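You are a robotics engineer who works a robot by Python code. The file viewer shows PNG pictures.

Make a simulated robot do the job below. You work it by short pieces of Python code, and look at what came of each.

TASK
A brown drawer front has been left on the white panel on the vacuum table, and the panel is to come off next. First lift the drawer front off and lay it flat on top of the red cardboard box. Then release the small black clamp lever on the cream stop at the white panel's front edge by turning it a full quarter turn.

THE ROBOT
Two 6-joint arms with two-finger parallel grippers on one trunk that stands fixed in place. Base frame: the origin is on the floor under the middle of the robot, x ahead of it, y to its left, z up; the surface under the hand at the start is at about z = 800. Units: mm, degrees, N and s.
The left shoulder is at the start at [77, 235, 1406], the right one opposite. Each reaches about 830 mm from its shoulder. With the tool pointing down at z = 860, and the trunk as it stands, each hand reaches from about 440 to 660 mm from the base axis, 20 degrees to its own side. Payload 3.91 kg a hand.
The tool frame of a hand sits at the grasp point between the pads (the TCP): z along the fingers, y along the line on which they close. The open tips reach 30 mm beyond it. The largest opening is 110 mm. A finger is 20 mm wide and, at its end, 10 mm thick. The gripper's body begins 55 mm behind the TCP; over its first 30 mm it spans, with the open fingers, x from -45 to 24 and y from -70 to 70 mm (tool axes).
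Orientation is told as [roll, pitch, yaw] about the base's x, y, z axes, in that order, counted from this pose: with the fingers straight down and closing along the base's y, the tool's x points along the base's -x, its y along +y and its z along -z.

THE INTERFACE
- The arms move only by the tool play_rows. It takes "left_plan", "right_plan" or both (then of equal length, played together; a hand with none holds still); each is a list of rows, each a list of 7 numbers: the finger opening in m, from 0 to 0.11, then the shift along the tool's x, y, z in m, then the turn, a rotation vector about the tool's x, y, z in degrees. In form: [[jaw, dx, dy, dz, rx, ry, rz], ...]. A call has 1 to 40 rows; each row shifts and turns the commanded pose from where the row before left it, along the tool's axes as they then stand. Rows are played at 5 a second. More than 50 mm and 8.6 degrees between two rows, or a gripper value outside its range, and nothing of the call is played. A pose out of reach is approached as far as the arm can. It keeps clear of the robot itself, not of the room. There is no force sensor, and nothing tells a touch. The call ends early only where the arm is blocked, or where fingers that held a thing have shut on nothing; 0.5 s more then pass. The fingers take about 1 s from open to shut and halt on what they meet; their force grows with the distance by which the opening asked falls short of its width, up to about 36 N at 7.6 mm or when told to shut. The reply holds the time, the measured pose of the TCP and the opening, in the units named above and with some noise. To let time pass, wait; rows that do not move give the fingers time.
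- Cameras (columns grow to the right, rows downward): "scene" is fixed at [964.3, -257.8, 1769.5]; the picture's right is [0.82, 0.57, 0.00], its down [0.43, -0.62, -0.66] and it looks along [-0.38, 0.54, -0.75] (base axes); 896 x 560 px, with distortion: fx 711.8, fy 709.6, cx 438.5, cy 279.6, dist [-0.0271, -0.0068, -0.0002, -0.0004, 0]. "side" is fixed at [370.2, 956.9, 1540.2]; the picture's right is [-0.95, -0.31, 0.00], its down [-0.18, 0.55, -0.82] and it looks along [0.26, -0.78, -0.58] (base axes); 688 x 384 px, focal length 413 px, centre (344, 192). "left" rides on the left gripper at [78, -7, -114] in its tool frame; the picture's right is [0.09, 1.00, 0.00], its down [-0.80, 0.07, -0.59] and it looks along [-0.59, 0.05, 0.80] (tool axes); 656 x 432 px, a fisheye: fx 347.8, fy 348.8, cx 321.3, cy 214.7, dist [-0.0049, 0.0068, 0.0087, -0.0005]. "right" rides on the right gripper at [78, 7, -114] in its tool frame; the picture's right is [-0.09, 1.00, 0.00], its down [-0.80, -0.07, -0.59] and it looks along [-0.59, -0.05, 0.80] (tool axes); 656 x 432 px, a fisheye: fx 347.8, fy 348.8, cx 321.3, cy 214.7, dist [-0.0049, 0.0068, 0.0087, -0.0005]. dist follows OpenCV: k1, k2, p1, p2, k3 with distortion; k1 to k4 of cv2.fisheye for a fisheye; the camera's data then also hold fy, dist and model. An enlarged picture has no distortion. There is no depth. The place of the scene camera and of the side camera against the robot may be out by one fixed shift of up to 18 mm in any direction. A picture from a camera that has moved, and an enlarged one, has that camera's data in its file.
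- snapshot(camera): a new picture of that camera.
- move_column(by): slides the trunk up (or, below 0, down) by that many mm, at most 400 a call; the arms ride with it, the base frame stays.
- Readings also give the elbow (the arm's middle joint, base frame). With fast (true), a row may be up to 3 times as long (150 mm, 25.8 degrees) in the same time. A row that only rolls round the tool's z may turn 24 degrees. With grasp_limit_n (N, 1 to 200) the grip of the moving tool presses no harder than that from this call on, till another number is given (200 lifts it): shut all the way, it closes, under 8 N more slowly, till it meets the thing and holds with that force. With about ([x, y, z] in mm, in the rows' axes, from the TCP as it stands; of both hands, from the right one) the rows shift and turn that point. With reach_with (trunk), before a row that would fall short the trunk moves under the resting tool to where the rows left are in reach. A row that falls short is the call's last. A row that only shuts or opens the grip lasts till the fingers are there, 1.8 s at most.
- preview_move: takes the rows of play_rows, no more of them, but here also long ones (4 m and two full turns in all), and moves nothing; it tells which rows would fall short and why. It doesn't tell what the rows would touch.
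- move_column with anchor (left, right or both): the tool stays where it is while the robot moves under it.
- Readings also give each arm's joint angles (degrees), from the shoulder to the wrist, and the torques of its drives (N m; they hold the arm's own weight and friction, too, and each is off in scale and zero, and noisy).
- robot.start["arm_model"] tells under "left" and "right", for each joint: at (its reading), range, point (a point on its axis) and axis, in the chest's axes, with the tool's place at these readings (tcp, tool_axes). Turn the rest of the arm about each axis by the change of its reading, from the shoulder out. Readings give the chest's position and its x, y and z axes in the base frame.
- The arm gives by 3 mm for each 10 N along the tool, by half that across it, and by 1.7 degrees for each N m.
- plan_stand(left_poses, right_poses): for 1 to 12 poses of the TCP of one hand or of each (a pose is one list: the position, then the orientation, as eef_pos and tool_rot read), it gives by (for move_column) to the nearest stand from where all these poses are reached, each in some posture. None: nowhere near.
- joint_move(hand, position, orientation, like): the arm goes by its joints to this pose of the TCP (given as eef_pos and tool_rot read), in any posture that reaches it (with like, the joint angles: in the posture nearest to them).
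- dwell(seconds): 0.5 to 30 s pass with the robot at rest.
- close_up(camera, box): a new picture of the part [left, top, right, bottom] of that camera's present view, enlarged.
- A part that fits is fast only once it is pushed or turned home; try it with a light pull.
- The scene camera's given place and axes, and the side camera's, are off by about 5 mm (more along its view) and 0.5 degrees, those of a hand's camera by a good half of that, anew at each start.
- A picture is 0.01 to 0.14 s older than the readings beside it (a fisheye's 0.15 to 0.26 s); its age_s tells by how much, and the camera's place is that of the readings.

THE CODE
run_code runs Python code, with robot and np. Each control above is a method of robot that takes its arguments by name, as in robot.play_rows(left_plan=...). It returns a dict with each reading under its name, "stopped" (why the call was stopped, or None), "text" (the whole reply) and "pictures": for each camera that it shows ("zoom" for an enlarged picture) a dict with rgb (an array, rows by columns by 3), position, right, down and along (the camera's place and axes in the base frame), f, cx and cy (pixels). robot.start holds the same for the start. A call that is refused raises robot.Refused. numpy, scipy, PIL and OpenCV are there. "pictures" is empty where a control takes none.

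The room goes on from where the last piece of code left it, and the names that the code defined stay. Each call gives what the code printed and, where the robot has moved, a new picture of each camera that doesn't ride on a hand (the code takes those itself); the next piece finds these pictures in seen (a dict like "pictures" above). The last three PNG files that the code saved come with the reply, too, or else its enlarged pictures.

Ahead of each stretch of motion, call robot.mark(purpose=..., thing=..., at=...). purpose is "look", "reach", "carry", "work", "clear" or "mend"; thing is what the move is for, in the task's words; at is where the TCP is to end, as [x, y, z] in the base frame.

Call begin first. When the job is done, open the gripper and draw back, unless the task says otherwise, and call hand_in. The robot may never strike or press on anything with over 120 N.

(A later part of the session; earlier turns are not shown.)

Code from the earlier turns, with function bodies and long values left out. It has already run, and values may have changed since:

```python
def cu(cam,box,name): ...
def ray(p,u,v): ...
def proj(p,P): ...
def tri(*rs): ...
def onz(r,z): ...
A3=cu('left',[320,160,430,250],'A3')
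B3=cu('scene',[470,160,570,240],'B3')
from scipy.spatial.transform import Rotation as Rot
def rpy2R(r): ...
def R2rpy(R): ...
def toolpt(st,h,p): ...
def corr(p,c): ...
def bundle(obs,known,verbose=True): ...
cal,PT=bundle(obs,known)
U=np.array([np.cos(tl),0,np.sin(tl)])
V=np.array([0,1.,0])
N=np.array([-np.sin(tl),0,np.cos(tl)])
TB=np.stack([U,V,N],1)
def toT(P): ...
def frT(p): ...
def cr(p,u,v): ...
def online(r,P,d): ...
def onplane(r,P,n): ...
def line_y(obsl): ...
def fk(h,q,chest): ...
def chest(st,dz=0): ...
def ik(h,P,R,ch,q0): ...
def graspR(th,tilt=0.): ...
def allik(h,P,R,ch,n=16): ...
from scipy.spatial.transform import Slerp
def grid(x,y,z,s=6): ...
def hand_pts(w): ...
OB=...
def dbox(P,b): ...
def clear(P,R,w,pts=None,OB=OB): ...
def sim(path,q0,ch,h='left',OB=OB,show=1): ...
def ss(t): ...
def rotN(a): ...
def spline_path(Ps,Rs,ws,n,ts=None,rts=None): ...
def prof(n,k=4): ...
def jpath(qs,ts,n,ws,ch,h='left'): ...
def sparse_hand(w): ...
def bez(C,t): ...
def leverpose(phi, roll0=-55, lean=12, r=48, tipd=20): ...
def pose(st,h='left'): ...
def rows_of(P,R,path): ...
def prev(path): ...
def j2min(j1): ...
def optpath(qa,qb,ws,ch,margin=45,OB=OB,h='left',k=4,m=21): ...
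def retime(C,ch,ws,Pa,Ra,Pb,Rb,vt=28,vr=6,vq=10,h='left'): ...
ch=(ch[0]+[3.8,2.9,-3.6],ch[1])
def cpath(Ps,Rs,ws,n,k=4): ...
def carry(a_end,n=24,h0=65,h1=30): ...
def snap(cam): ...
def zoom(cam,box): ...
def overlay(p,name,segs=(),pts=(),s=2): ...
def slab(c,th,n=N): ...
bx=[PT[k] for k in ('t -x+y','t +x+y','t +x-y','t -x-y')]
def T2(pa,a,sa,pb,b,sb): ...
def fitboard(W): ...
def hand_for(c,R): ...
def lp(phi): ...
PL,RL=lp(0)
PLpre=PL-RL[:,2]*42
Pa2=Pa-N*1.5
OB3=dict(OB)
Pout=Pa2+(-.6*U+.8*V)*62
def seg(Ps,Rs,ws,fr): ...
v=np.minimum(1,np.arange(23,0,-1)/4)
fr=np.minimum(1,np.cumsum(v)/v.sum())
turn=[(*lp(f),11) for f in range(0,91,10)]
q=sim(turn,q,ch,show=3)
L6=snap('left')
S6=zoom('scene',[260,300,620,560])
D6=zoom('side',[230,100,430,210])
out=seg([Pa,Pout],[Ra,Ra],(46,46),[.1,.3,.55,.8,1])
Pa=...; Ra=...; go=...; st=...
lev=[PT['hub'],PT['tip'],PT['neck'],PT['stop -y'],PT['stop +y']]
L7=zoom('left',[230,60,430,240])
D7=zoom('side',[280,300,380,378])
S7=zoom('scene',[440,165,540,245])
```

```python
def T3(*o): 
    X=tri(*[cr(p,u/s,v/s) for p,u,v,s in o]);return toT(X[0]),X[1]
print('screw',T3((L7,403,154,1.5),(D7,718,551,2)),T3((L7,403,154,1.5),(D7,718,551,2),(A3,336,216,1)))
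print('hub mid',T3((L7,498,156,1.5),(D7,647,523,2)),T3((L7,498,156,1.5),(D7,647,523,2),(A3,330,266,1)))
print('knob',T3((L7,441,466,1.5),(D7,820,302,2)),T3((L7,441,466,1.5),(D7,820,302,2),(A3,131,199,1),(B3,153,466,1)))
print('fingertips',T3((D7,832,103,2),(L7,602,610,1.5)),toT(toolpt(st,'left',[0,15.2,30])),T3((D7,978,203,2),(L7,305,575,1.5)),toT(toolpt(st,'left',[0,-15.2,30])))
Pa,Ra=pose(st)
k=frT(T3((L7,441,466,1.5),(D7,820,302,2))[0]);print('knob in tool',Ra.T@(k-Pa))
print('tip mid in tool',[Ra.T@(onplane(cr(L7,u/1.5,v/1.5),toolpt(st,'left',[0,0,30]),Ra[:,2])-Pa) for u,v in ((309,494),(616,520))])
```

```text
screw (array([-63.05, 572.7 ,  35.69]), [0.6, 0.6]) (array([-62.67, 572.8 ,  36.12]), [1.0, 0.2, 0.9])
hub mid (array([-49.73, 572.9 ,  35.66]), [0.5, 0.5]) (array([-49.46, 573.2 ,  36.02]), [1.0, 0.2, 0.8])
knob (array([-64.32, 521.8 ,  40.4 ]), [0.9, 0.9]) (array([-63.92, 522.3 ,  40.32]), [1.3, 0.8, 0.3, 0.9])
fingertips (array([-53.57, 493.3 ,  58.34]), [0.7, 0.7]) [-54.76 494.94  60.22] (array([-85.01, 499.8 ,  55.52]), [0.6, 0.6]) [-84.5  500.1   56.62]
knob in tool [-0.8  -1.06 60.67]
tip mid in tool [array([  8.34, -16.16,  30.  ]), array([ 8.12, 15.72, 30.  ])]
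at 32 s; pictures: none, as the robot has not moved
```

```python
PL=Pa+Ra@np.array([0,-0.9,42.5])
robot.mark(purpose='reach',thing='black clamp lever',at=[float(a) for a in PL])
pth=cpath([Pa,PL],[Ra,Ra],(30,24),6,k=2)+[(PL,Ra,0)]
st=robot.play_rows(left_plan=rows_of(Pa,Ra,pth),grasp_limit_n=26);print(st['text']);print(PL)
st_lg=st
L8=zoom('left',[230,60,430,240]);overlay(L8,'L8',s=1.5)
D8=zoom('side',[280,300,380,378]);overlay(D8,'D8',s=2)
Hub=frT([-58,573.7,37.2])
def turned(P,R,a):
    M=Rot.from_rotvec(-U*np.radians(a)).as_matrix();return Hub+M@(P-Hub),M@R
Pt0,Rt0=pose(st)
tp=[(*turned(Pt0,Rt0,a),9) for a in np.linspace(0,96,17)[1:]]
q=sim(tp,st['left_joint angles'],ch,show=3);print(prev(tp))
```

```text
rows 7 max step 0.0085 0.0
t: 35.9
left_eef_pos: [516.5, 509.1, 911.2]
left_tool_rot: [28.9, 53.7, -76.2]
left_width: 9.9
left_joint angles: [13.9, 27.2, 0.0, 102.1, -27.8, -93.3, -96.5]
left_joint torques: [10.74, 7.52, -0.64, 5.57, -0.66, 0.48, 0.35]
left_elbow: [187.3, 392.7, 907.4]
right_eef_pos: [642.3, -235.2, 916.3]
right_tool_rot: [-0.1, 0.1, 0.0]
right_width: 109.9
right_joint angles: [49.0, 11.4, 0.0, 68.3, 13.7, -115.9, 8.3]
right_joint torques: [16.82, 3.82, -0.69, 5.71, 0.1, -0.25, 0.02]
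right_elbow: [369.8, -269.4, 1000.1]
left joints allow a turn about the tool's z of: [70.0, -260.0]
trunk travel left (down, up): [-701.0, 239.0]
chest position: [6.0, 0.6, 1205.5]
chest axes: [[1.0, 0.0, -0.0042], [0.0, 1.0, -0.0007], [0.0042, 0.0007, 1.0]]
[517.87 507.68 912.25]
0 [515. 511. 918.] [ 14.  31.   0. 104. -18. -97. -95.] 0.0 elb [190. 414. 920.] ('fing', 'stop') 15.2
3 [512. 520. 936.] [ 15.  46.   0. 106.  15. -99. -85.] 0.0 elb [183. 485. 976.] ('fing', 'stop') 13.4
6 [509. 535. 950.] [ 13.  60.   0. 100.  46. -89. -80.] 0.0 elb [ 163.  538. 1041.] ('fing', 'stop') 12.3
9 [508. 553. 960.] [ 12.  68.   0.  89.  73. -79. -89.] 0.0 elb [ 150.  560. 1084.] ('fing', 'stop') 13.1
12 [507. 573. 963.] [  16.   69.    0.   71.   94.  -82. -104.] 0.0 elb [ 162.  560. 1091.] ('fing', 'stop') 13.1
15 [507. 594. 960.] [  27.   64.    0.   45.  102.  -96. -119.] 0.0 elb [ 210.  544. 1087.] ('fing', 'stop') 12.7
 max dq 11.1 err 0.0 {('fing', 'table'): 29.5, ('fing', 'stop'): 12.3, ('body', 'panel'): 20.7}
every row is in reach
at 36 s; pictures: scene, side, L8.png, D8.png
```

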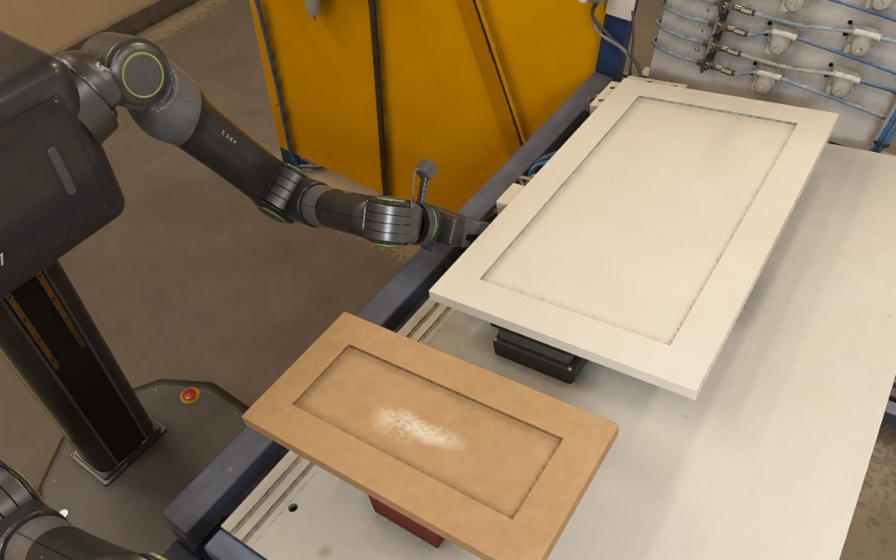

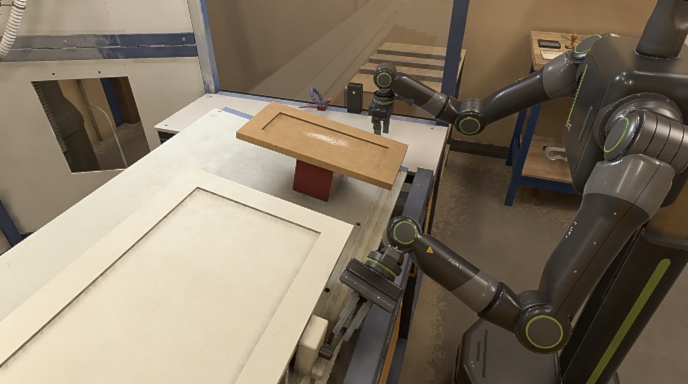

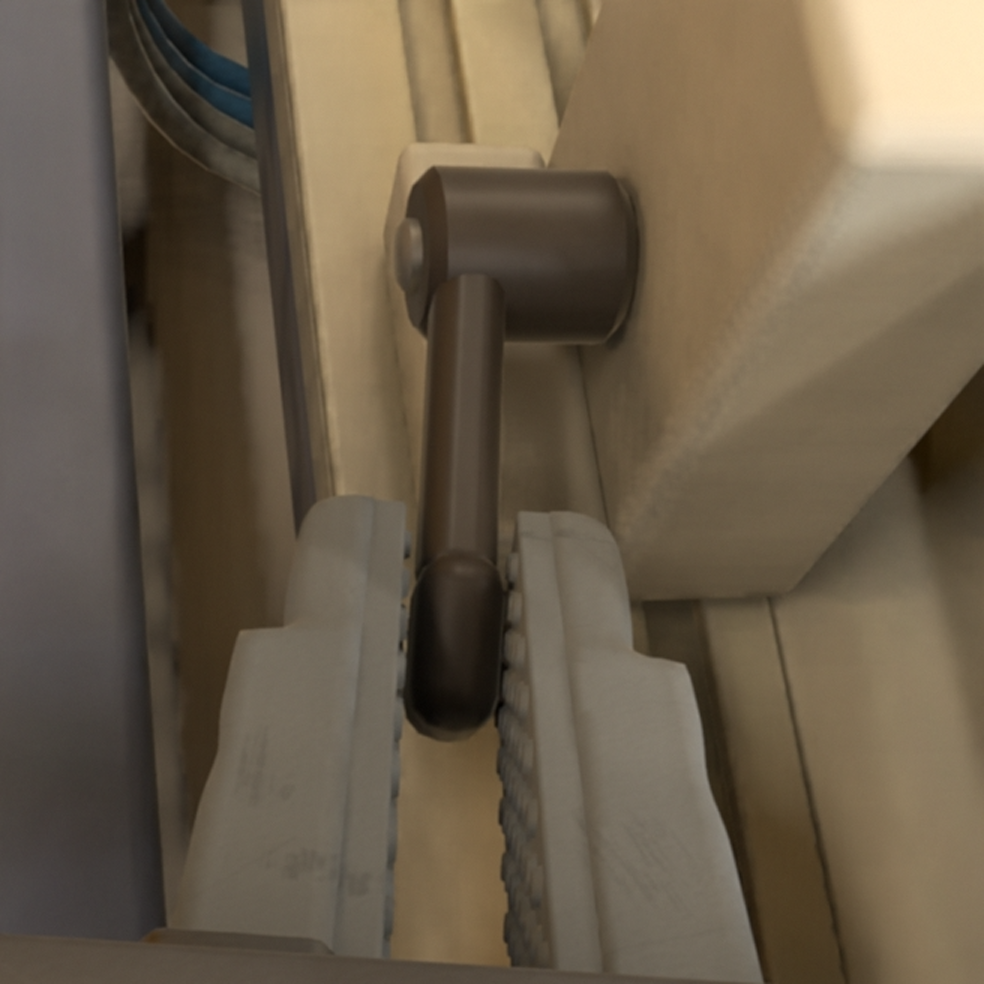

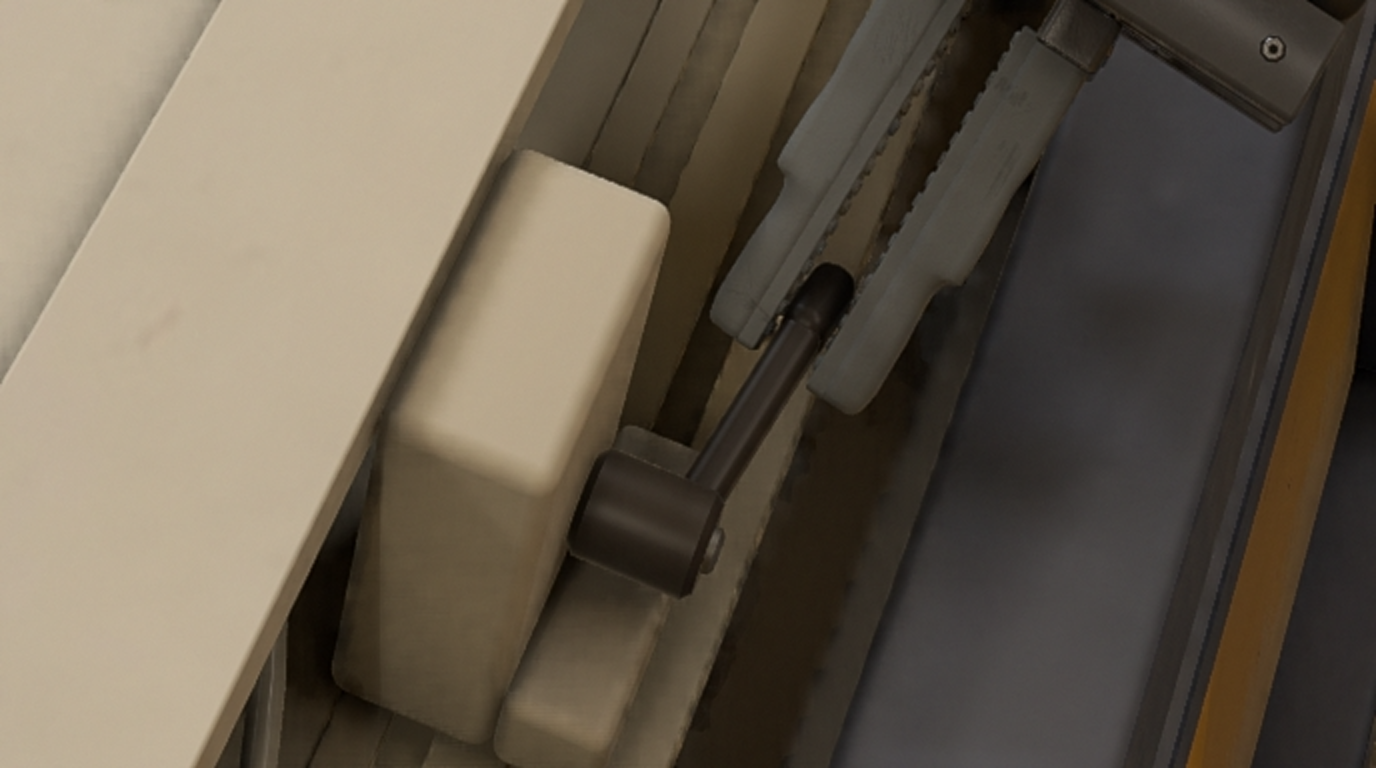

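```python
robot.mark(purpose='work',thing='black clamp lever',at=[float(a) for a in turned(Pt0,Rt0,90)[0]])
tp=[(*turned(Pt0,Rt0,84*f),0) for f in prof(22)]
st=robot.play_rows(left_plan=rows_of(Pt0,Rt0,tp));print(st['text']);print(tp[-1][0],R2rpy(tp[-1][1]))
print('hand turned',Rot.from_matrix(pose(st)[1]@Rt0.T).as_rotvec(degrees=True)@TB)
HubS=frT([-58,573,35.9]);K0=frT([-64,522.2,40.3])
def knob(a): return HubS+Rot.from_rotvec(-U*np.radians(a)).as_matrix()@(K0-HubS)
L9=zoom('left',[230,60,430,240]);overlay(L9,'L9',s=1.5)
D9=zoom('side',[280,300,380,378]);overlay(D9,'D9',pts=[knob(a) for a in (0,70,80,90,100)],s=2)
S9=zoom('scene',[440,165,540,245]);overlay(S9,'S9',pts=[knob(a) for a in (0,70,80,90,100)],s=1.5)
```

```text
rows 22 max step 0.0051 4.42
t: 40.6
left_eef_pos: [506.6, 577.6, 962.3]
left_tool_rot: [24.8, -28.5, -97.2]
left_width: 10.0
left_joint angles: [17.6, 68.2, 0.0, 64.6, 99.2, -84.9, -109.6]
left_joint torques: [10.06, 17.33, -0.56, 1.98, 0.0, 0.68, 0.06]
left_elbow: [167.4, 552.6, 1090.3]
right_eef_pos: [642.3, -235.5, 916.2]
right_tool_rot: [-0.1, 0.1, 0.0]
right_width: 109.9
right_joint angles: [48.9, 11.5, 0.0, 68.3, 13.8, -115.9, 8.3]
right_joint torques: [16.6, 3.29, -0.82, 5.37, 0.02, -0.21, 0.04]
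right_elbow: [370.0, -270.9, 999.2]
left joints allow a turn about the tool's z of: [60.0, -280.0]
trunk travel left (down, up): [-701.0, 239.0]
chest position: [5.7, 1.6, 1206.0]
chest axes: [[1.0, -0.0002, -0.0043], [0.0002, 1.0, -0.0012], [0.0043, 0.0012, 1.0]]
[506.96 580.18 962.66] [ 23.85 -28.47 -96.3 ]
hand turned [-84.21  -0.37  -0.94]
at 41 s; pictures: scene, side, L9.png, D9.png, S9.png
```

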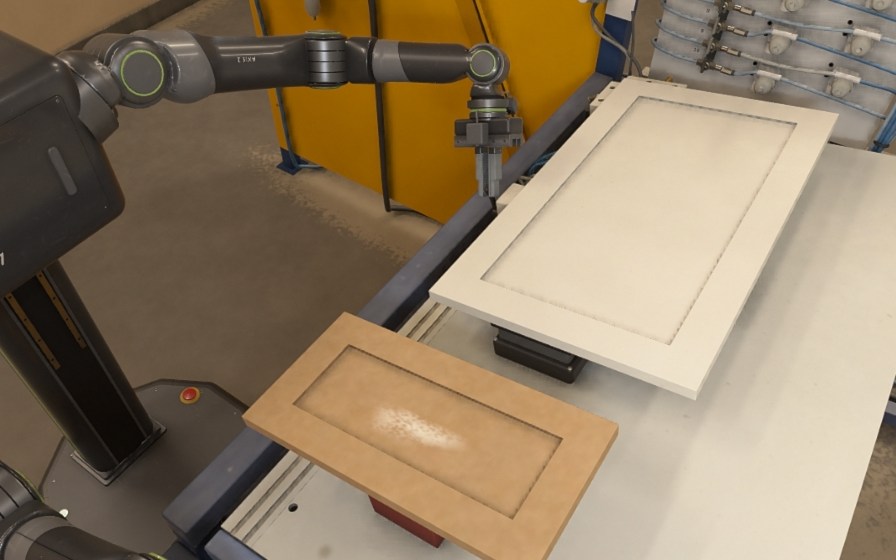

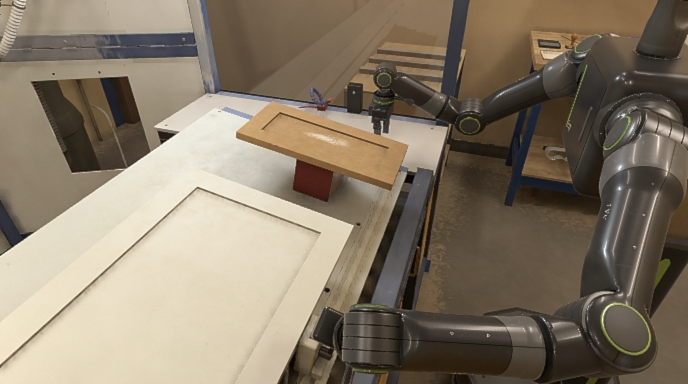

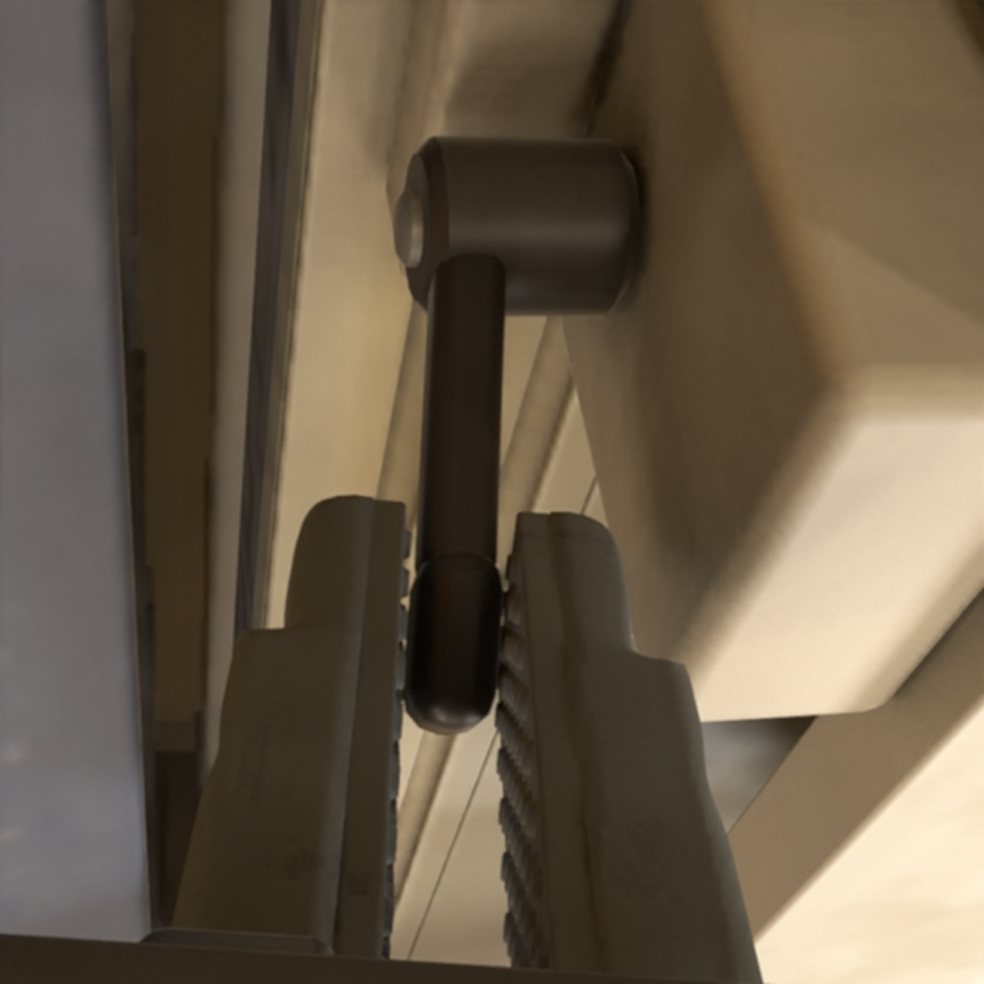

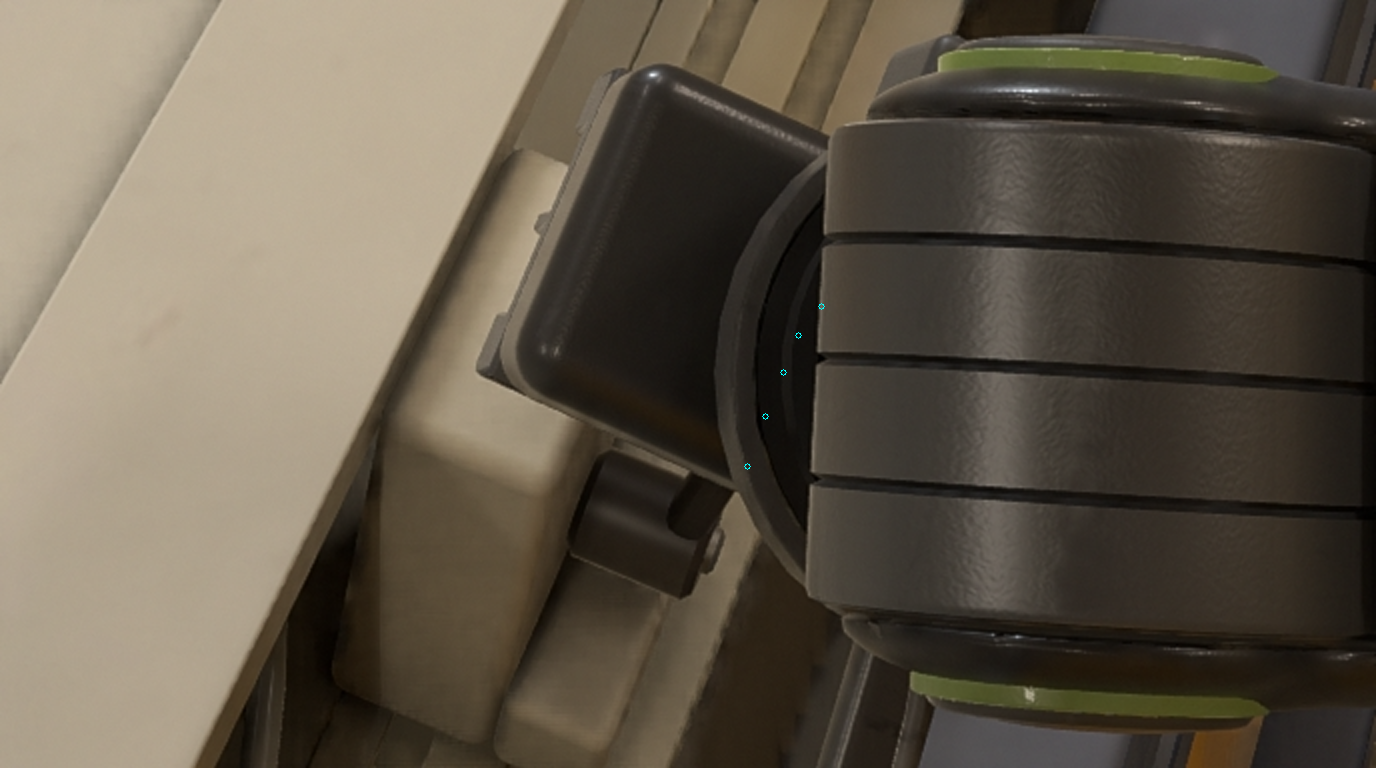

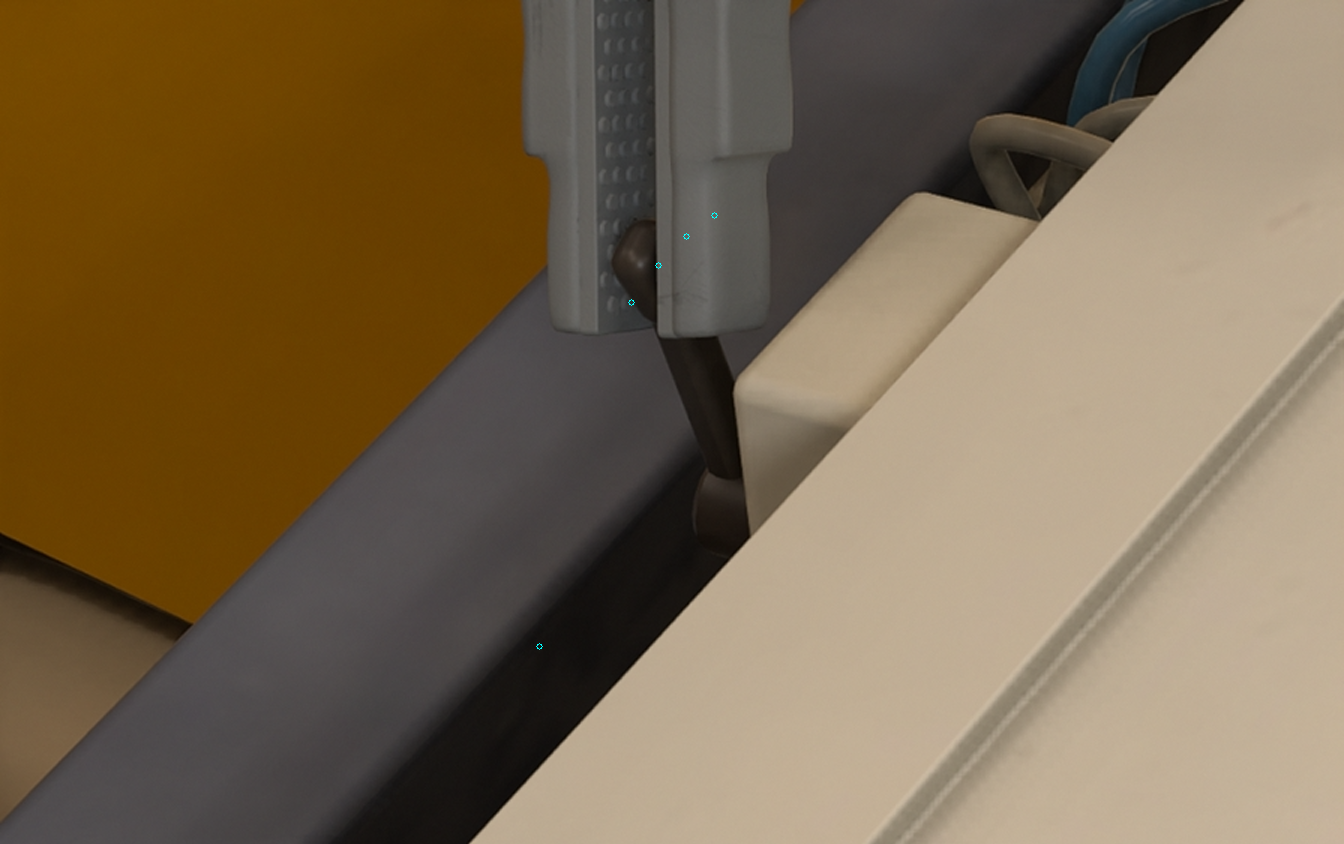

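```python
Pt1,Rt1=pose(st)
tp=[(*turned(Pt1,Rt1,12.5*f),0) for f in prof(6,2)]
st=robot.play_rows(left_plan=rows_of(Pt1,Rt1,tp));print(st['text']);print(tp[-1][0],R2rpy(tp[-1][1]))
print('hand turned',Rot.from_matrix(pose(st)[1]@Rt0.T).as_rotvec(degrees=True)@TB)
def shank(a):
    M=Rot.from_rotvec(-U*np.radians(a)).as_matrix();return (HubS+M@(frT([-54.5,573,35.9])-HubS),knob(a))
L10=zoom('left',[230,60,430,240]);overlay(L10,'L10',s=1.5)
S10=zoom('scene',[440,165,540,245]);overlay(S10,'S10',segs=[shank(90)],pts=[knob(a) for a in (0,70,80,90,100)],s=1.5)
```

```text
rows 6 max step 0.0029 2.5
t: 42.1
left_eef_pos: [507.2, 589.0, 960.1]
left_tool_rot: [27.0, -40.1, -100.5]
left_width: 9.8
left_joint angles: [25.2, 64.9, 0.0, 47.0, 103.9, -94.9, -119.2]
left_joint torques: [10.71, 18.48, -0.65, 1.76, 0.09, 0.69, 0.17]
left_elbow: [198.7, 543.3, 1087.3]
right_eef_pos: [642.2, -235.7, 916.1]
right_tool_rot: [-0.1, 0.1, 0.0]
right_width: 109.9
right_joint angles: [49.0, 11.4, 0.0, 68.3, 13.7, -115.9, 8.3]
right_joint torques: [16.99, 3.06, -0.77, 5.3, -0.02, -0.23, 0.02]
right_elbow: [370.0, -270.9, 999.2]
left joints allow a turn about the tool's z of: [50.0, -290.0]
trunk travel left (down, up): [-701.0, 239.0]
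chest position: [5.9, -0.3, 1206.4]
chest axes: [[1.0, -0.0003, -0.0043], [0.0003, 1.0, -0.0005], [0.0043, 0.0005, 1.0]]
[507.04 591.65 959.95] [  27.13  -40.64 -100.82]
hand turned [-96.12  -0.59  -0.83]
at 42 s; pictures: scene, side, L10.png, S10.png
```

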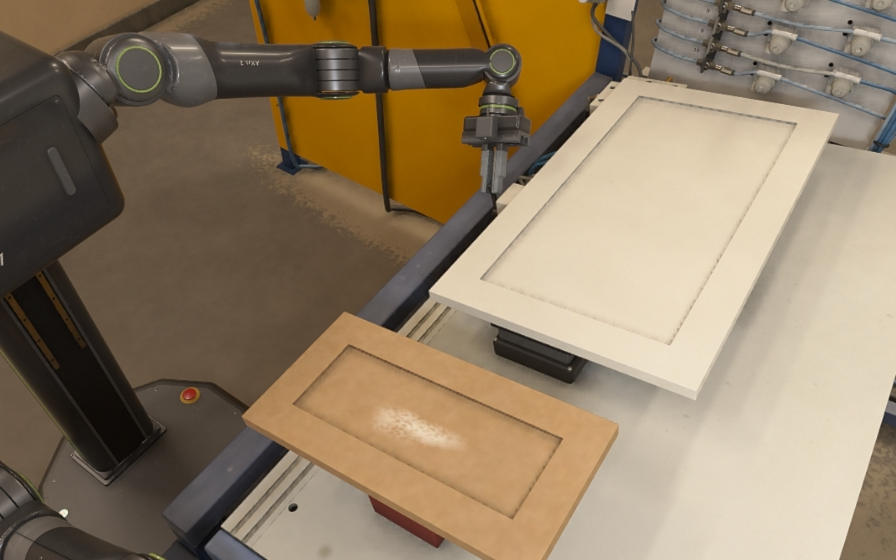

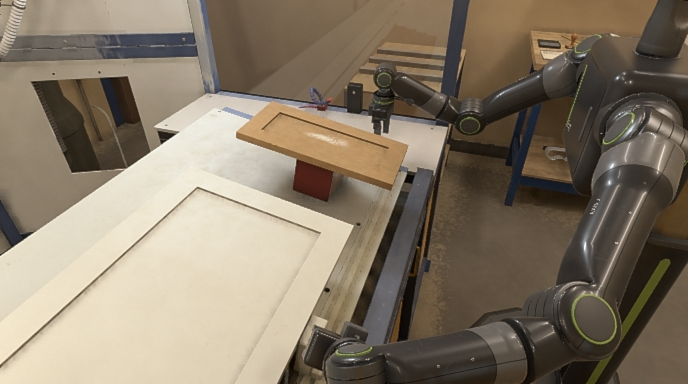

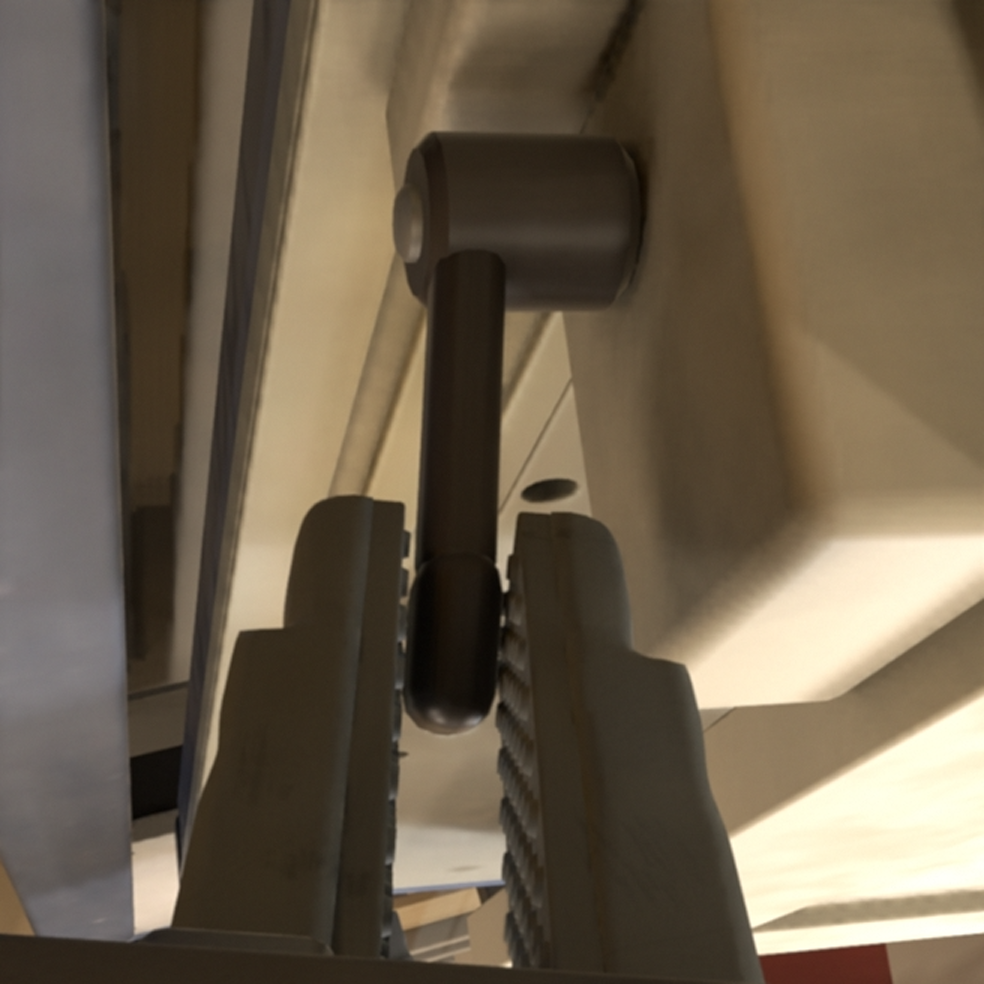

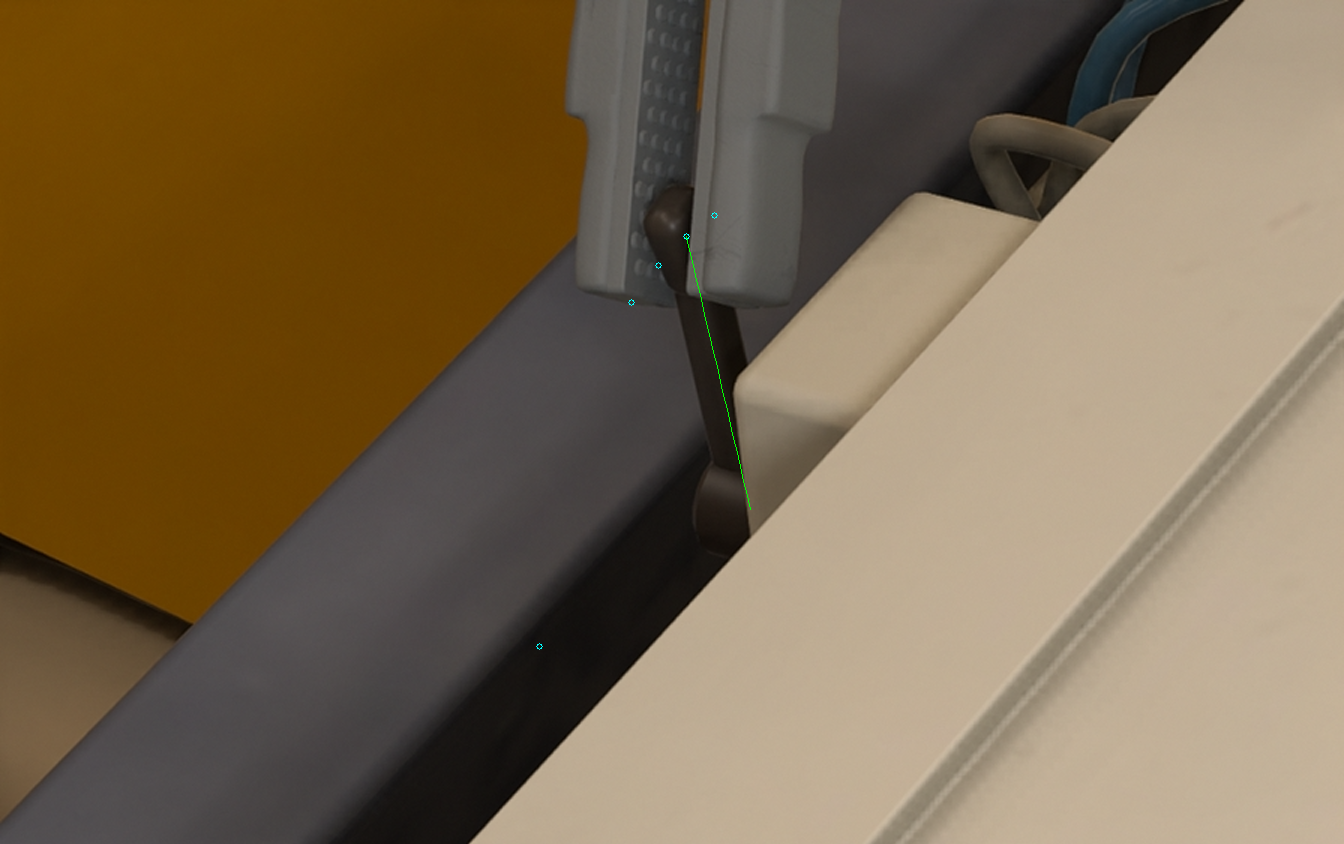

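```python
Pt1,Rt1=pose(st)
tp=[(*turned(Pt1,Rt1,4*f),0) for f in (.35,.7,1)]
st=robot.play_rows(left_plan=rows_of(Pt1,Rt1,tp));print(st['text']);print(tp[-1][0],R2rpy(tp[-1][1]))
print('hand turned',Rot.from_matrix(pose(st)[1]@Rt0.T).as_rotvec(degrees=True)@TB)
L11=zoom('left',[230,60,430,240]);overlay(L11,'L11',s=1.5)
S11=zoom('scene',[440,165,540,245]);overlay(S11,'S11',segs=[shank(90)],pts=[knob(a) for a in (0,70,80,90,100)],s=1.5)
Pa,Ra=pose(st)
Pend=Pa+N*110-U*70-V*10;Rend=Rot.from_rotvec(U*np.radians(18)).as_matrix()@Ra
ret=seg([Pa,Pa+N*60-U*11+V*8,Pend],[Ra,Ra,Rend],(21,110),prof(12,3))
q=sim(ret,st['left_joint angles'],ch,show=2);print(prev(ret))
```

```text
rows 3 max step 0.0016 1.4
t: 43.0
left_eef_pos: [507.8, 589.5, 959.0]
left_tool_rot: [28.7, -44.4, -103.1]
left_width: 9.8
left_joint angles: [30.0, 63.2, 0.0, 37.8, 103.4, -100.1, -124.0]
left_joint torques: [11.03, 21.11, -0.72, 1.67, -0.34, 1.79, 0.31]
left_elbow: [221.4, 535.7, 1089.0]
right_eef_pos: [641.7, -235.6, 916.8]
right_tool_rot: [0.0, 0.1, 0.0]
right_width: 109.9
right_joint angles: [49.0, 11.4, 0.0, 68.1, 13.7, -115.8, 8.3]
right_joint torques: [17.14, 3.16, -0.75, 5.79, 0.07, -0.29, 0.04]
right_elbow: [368.5, -268.6, 1002.8]
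left joints allow a turn about the tool's z of: [40.0, -290.0]
trunk travel left (down, up): [-701.0, 239.0]
chest position: [3.6, -0.2, 1206.1]
chest axes: [[1.0, -0.0005, -0.0038], [0.0005, 1.0, 0.0008], [0.0038, -0.0008, 1.0]]
[507.42 593.36 958.9 ] [  28.03  -43.96 -101.92]
hand turned [-100.78   -0.38   -1.59]
0 [506. 590. 963.] [  29.   64.    0.   41.  105.  -99. -122.] 0.0 elb [ 218.  541. 1087.] ('fing', 'stop') 7.5
2 [497. 592. 981.] [  26.   66.    0.   46.  108.  -99. -119.] 0.0 elb [ 202.  550. 1094.] ('fing', 'stop') 18.1
4 [ 483.  592. 1002.] [  21.   71.    0.   54.  113.  -96. -115.] 0.0 elb [ 176.  562. 1108.] ('fing', 'stop') 40.3
6 [ 465.  590. 1021.] [  13.   77.    0.   63.  118.  -90. -113.] 0.0 elb [ 143.  576. 1133.] ('fing', 'stop') 62.2
8 [ 444.  586. 1038.] [   1.   86.    0.   72.  126.  -80. -112.] 0.0 elb [ 106.  586. 1181.] ('fing', 'stop') 85.9
10 [ 423.  581. 1052.] [ -25.  107.    0.   79.  153.  -62. -126.] 1.8 elb [ 101.  573. 1299.] ('fing', 'stop') 106.3
11 [ 419.  580. 1054.] [ -25.  107.    0.   79.  151.  -63. -125.] 7.2 elb [ 101.  573. 1299.] ('fing', 'stop') 110.6
 max dq 18.2 err 7.2 {('fing', 'stop'): 7.5}
left hand would fall short: row 12 (row 12: the arm can't take that pose from this posture; short by 5.0 mm and 1.0 degrees; the last pose is in reach with the trunk moved by 50.0 mm; with reach_with the robot looks for a place from which the rows are in reach)
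at 43 s; pictures: scene, side, L11.png, S11.png
```

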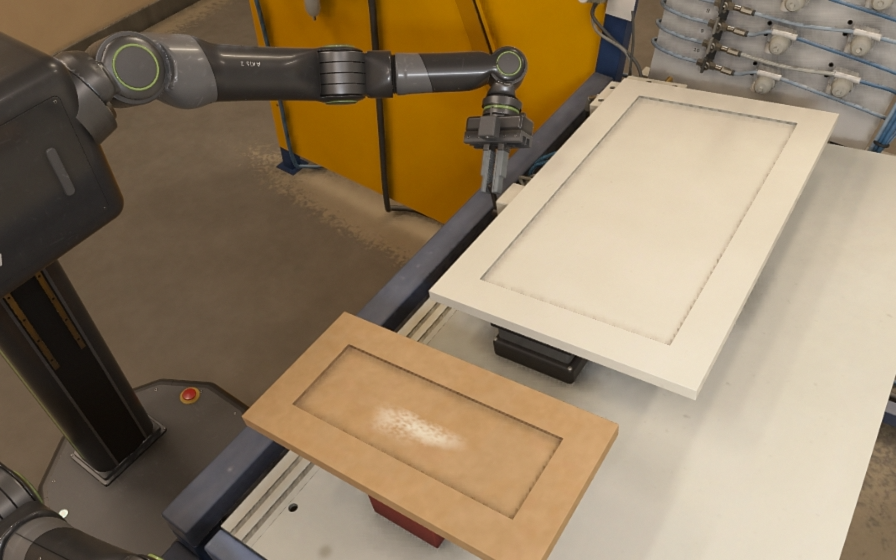

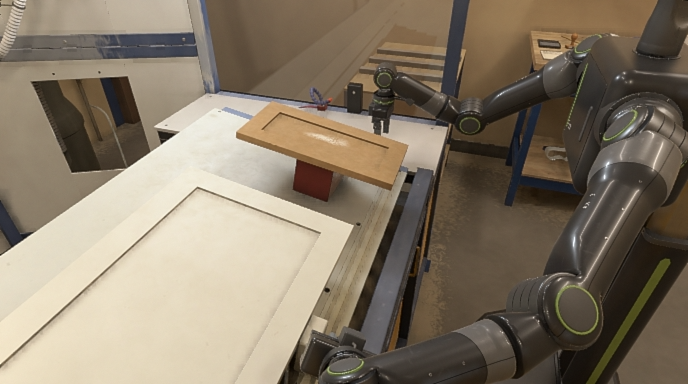

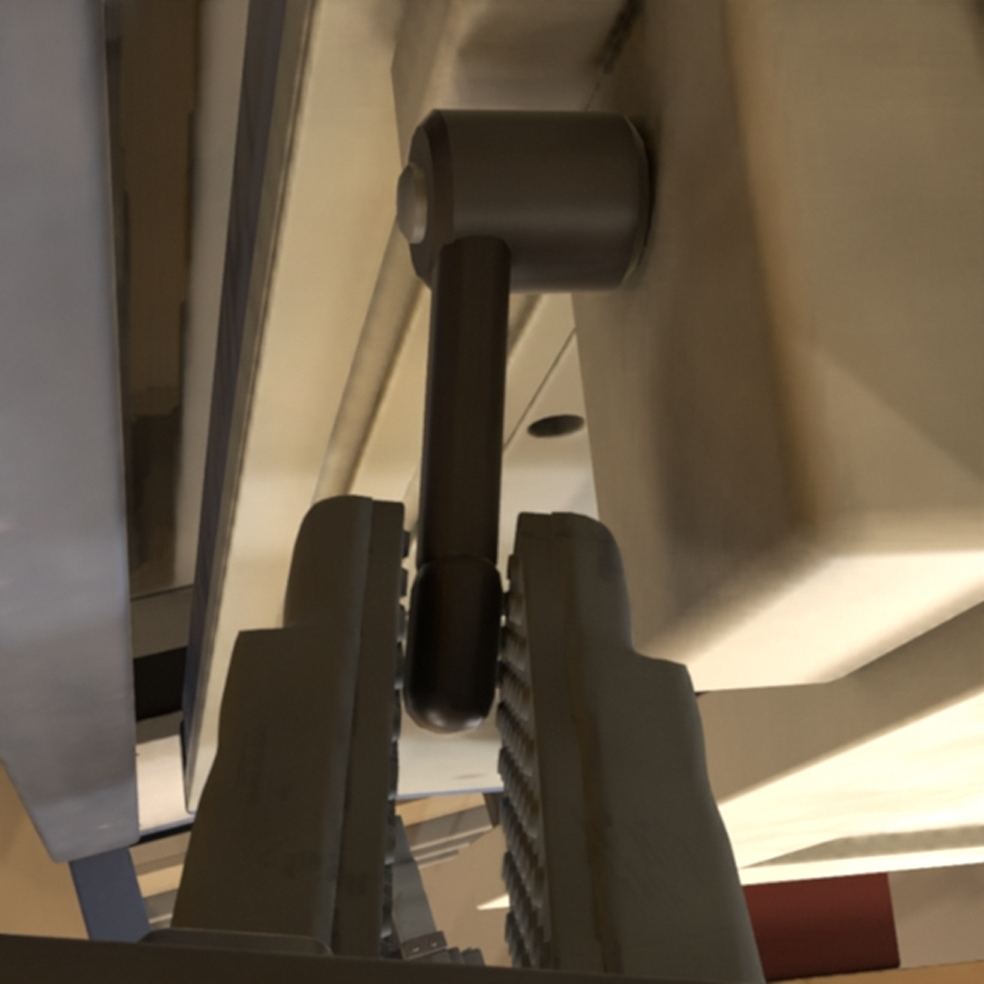

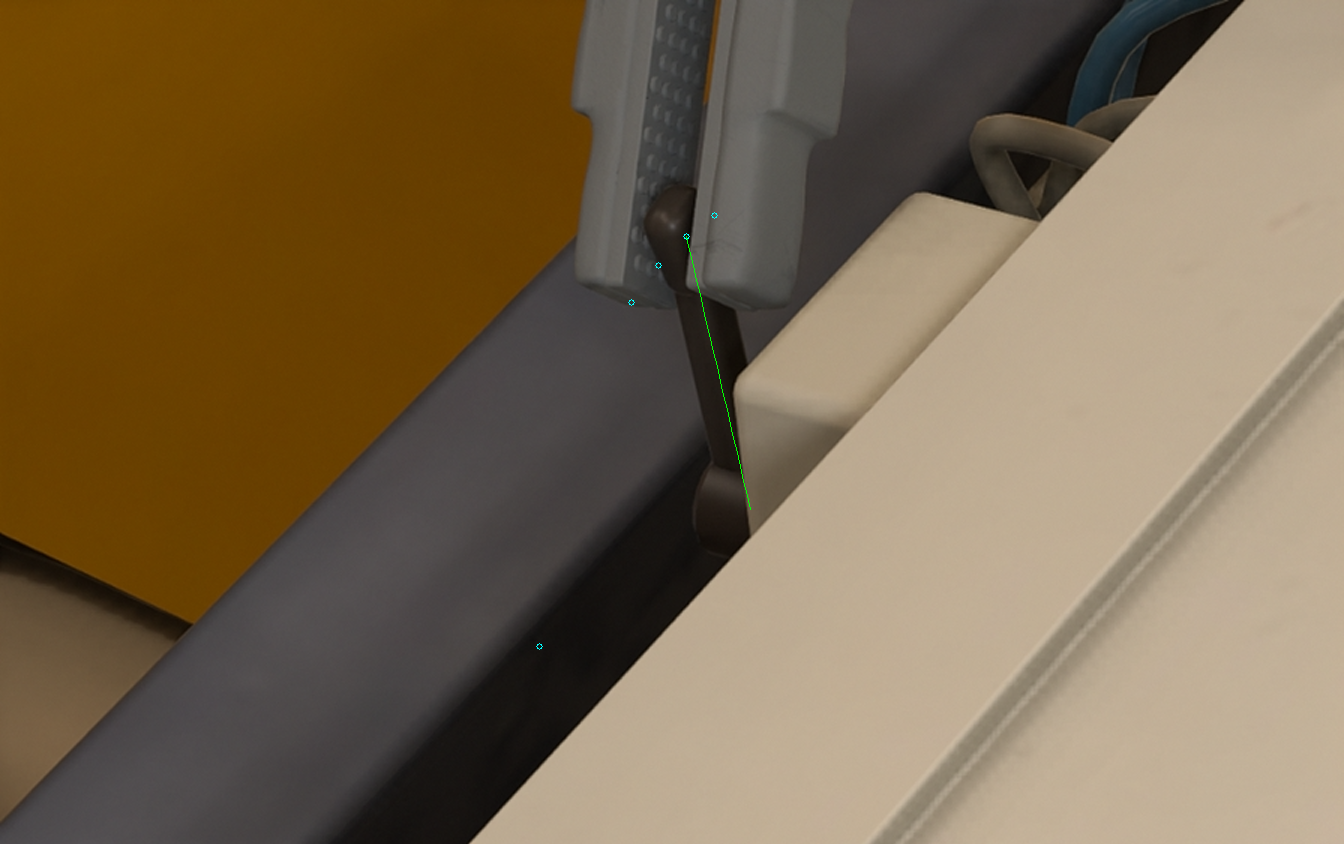

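```python
Pend=Pa+N*92-U*62-V*5;Rend=Rot.from_rotvec(U*np.radians(10)).as_matrix()@Ra
ret=[(Pa,Ra,21)]+seg([Pa,Pa+N*60-U*11+V*8,Pend],[Ra,Ra,Rend],(21,110),prof(11,3))
q=sim(ret,st['left_joint angles'],ch,show=2);t=prev(ret);print(t)
if t.startswith('every'):
    robot.mark(purpose='clear',thing='black clamp lever',at=[float(a) for a in Pend])
    st=robot.play_rows(left_plan=rows_of(Pa,Ra,ret));print(st['text'])
S12=zoom('scene',[440,165,540,245]);overlay(S12,'S12',pts=[knob(a) for a in (0,70,80,90,100)],s=1.5)
D12=zoom('side',[280,300,380,378]);overlay(D12,'D12',pts=[knob(a) for a in (0,70,80,90,100)],s=2)
S13=zoom('scene',[260,300,620,560]);overlay(S13,'S13',slab(bx,125),s=1.5)
```

```text
0 [508. 590. 959.] [  29.   63.    0.   40.  104.  -99. -123.] 0.0 elb [ 221.  539. 1085.] ('fing', 'stop') 6.7
2 [503. 591. 971.] [  28.   65.    0.   43.  106.  -99. -121.] 0.0 elb [ 212.  544. 1090.] ('fing', 'stop') 9.8
4 [489. 593. 993.] [  23.   68.    0.   49.  111.  -98. -117.] 0.0 elb [ 190.  556. 1101.] ('fing', 'stop') 31.4
6 [ 473.  592. 1012.] [  17.   73.    0.   57.  116.  -94. -114.] 0.0 elb [ 162.  568. 1117.] ('fing', 'stop') 51.3
8 [ 453.  589. 1027.] [   9.   80.    0.   65.  123.  -88. -113.] 0.0 elb [ 128.  580. 1145.] ('fing', 'stop') 72.0
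10 [ 434.  585. 1036.] [  -2.   87.    0.   72.  131.  -80. -115.] 0.0 elb [  99.  587. 1188.] ('fing', 'stop') 88.1
11 [ 430.  584. 1038.] [  -5.   90.    0.   73.  133.  -78. -115.] 0.0 elb [  94.  587. 1200.] ('fing', 'stop') 91.3
 max dq 5.8 err 0.0 {('fing', 'stop'): 6.7}
every row is in reach
rows 12 max step 0.013 1.85
t: 46.9
left_eef_pos: [429.1, 590.9, 1039.6]
left_tool_rot: [25.3, -34.6, -98.4]
left_width: 109.6
left_joint angles: [-4.6, 90.1, 0.0, 72.7, 133.2, -78.0, -115.1]
left_joint torques: [6.64, 17.45, -0.65, 0.23, 0.56, 0.13, -0.19]
left_elbow: [91.6, 585.7, 1205.9]
right_eef_pos: [641.6, -233.6, 916.3]
right_tool_rot: [-0.1, 0.1, 0.1]
right_width: 109.9
right_joint angles: [49.0, 11.5, 0.0, 68.1, 13.9, -115.8, 8.3]
right_joint torques: [16.15, 3.53, -0.57, 5.64, 0.08, -0.27, 0.06]
right_elbow: [370.3, -271.2, 999.2]
left joints allow a turn about the tool's z of: [50.0, -280.0]
trunk travel left (down, up): [-701.0, 239.0]
chest position: [4.9, 3.0, 1205.6]
chest axes: [[1.0, 0.0, -0.0038], [0.0, 1.0, -0.0019], [0.0038, 0.0019, 1.0]]
at 47 s; pictures: scene, side, S12.png, D12.png, S13.png
```

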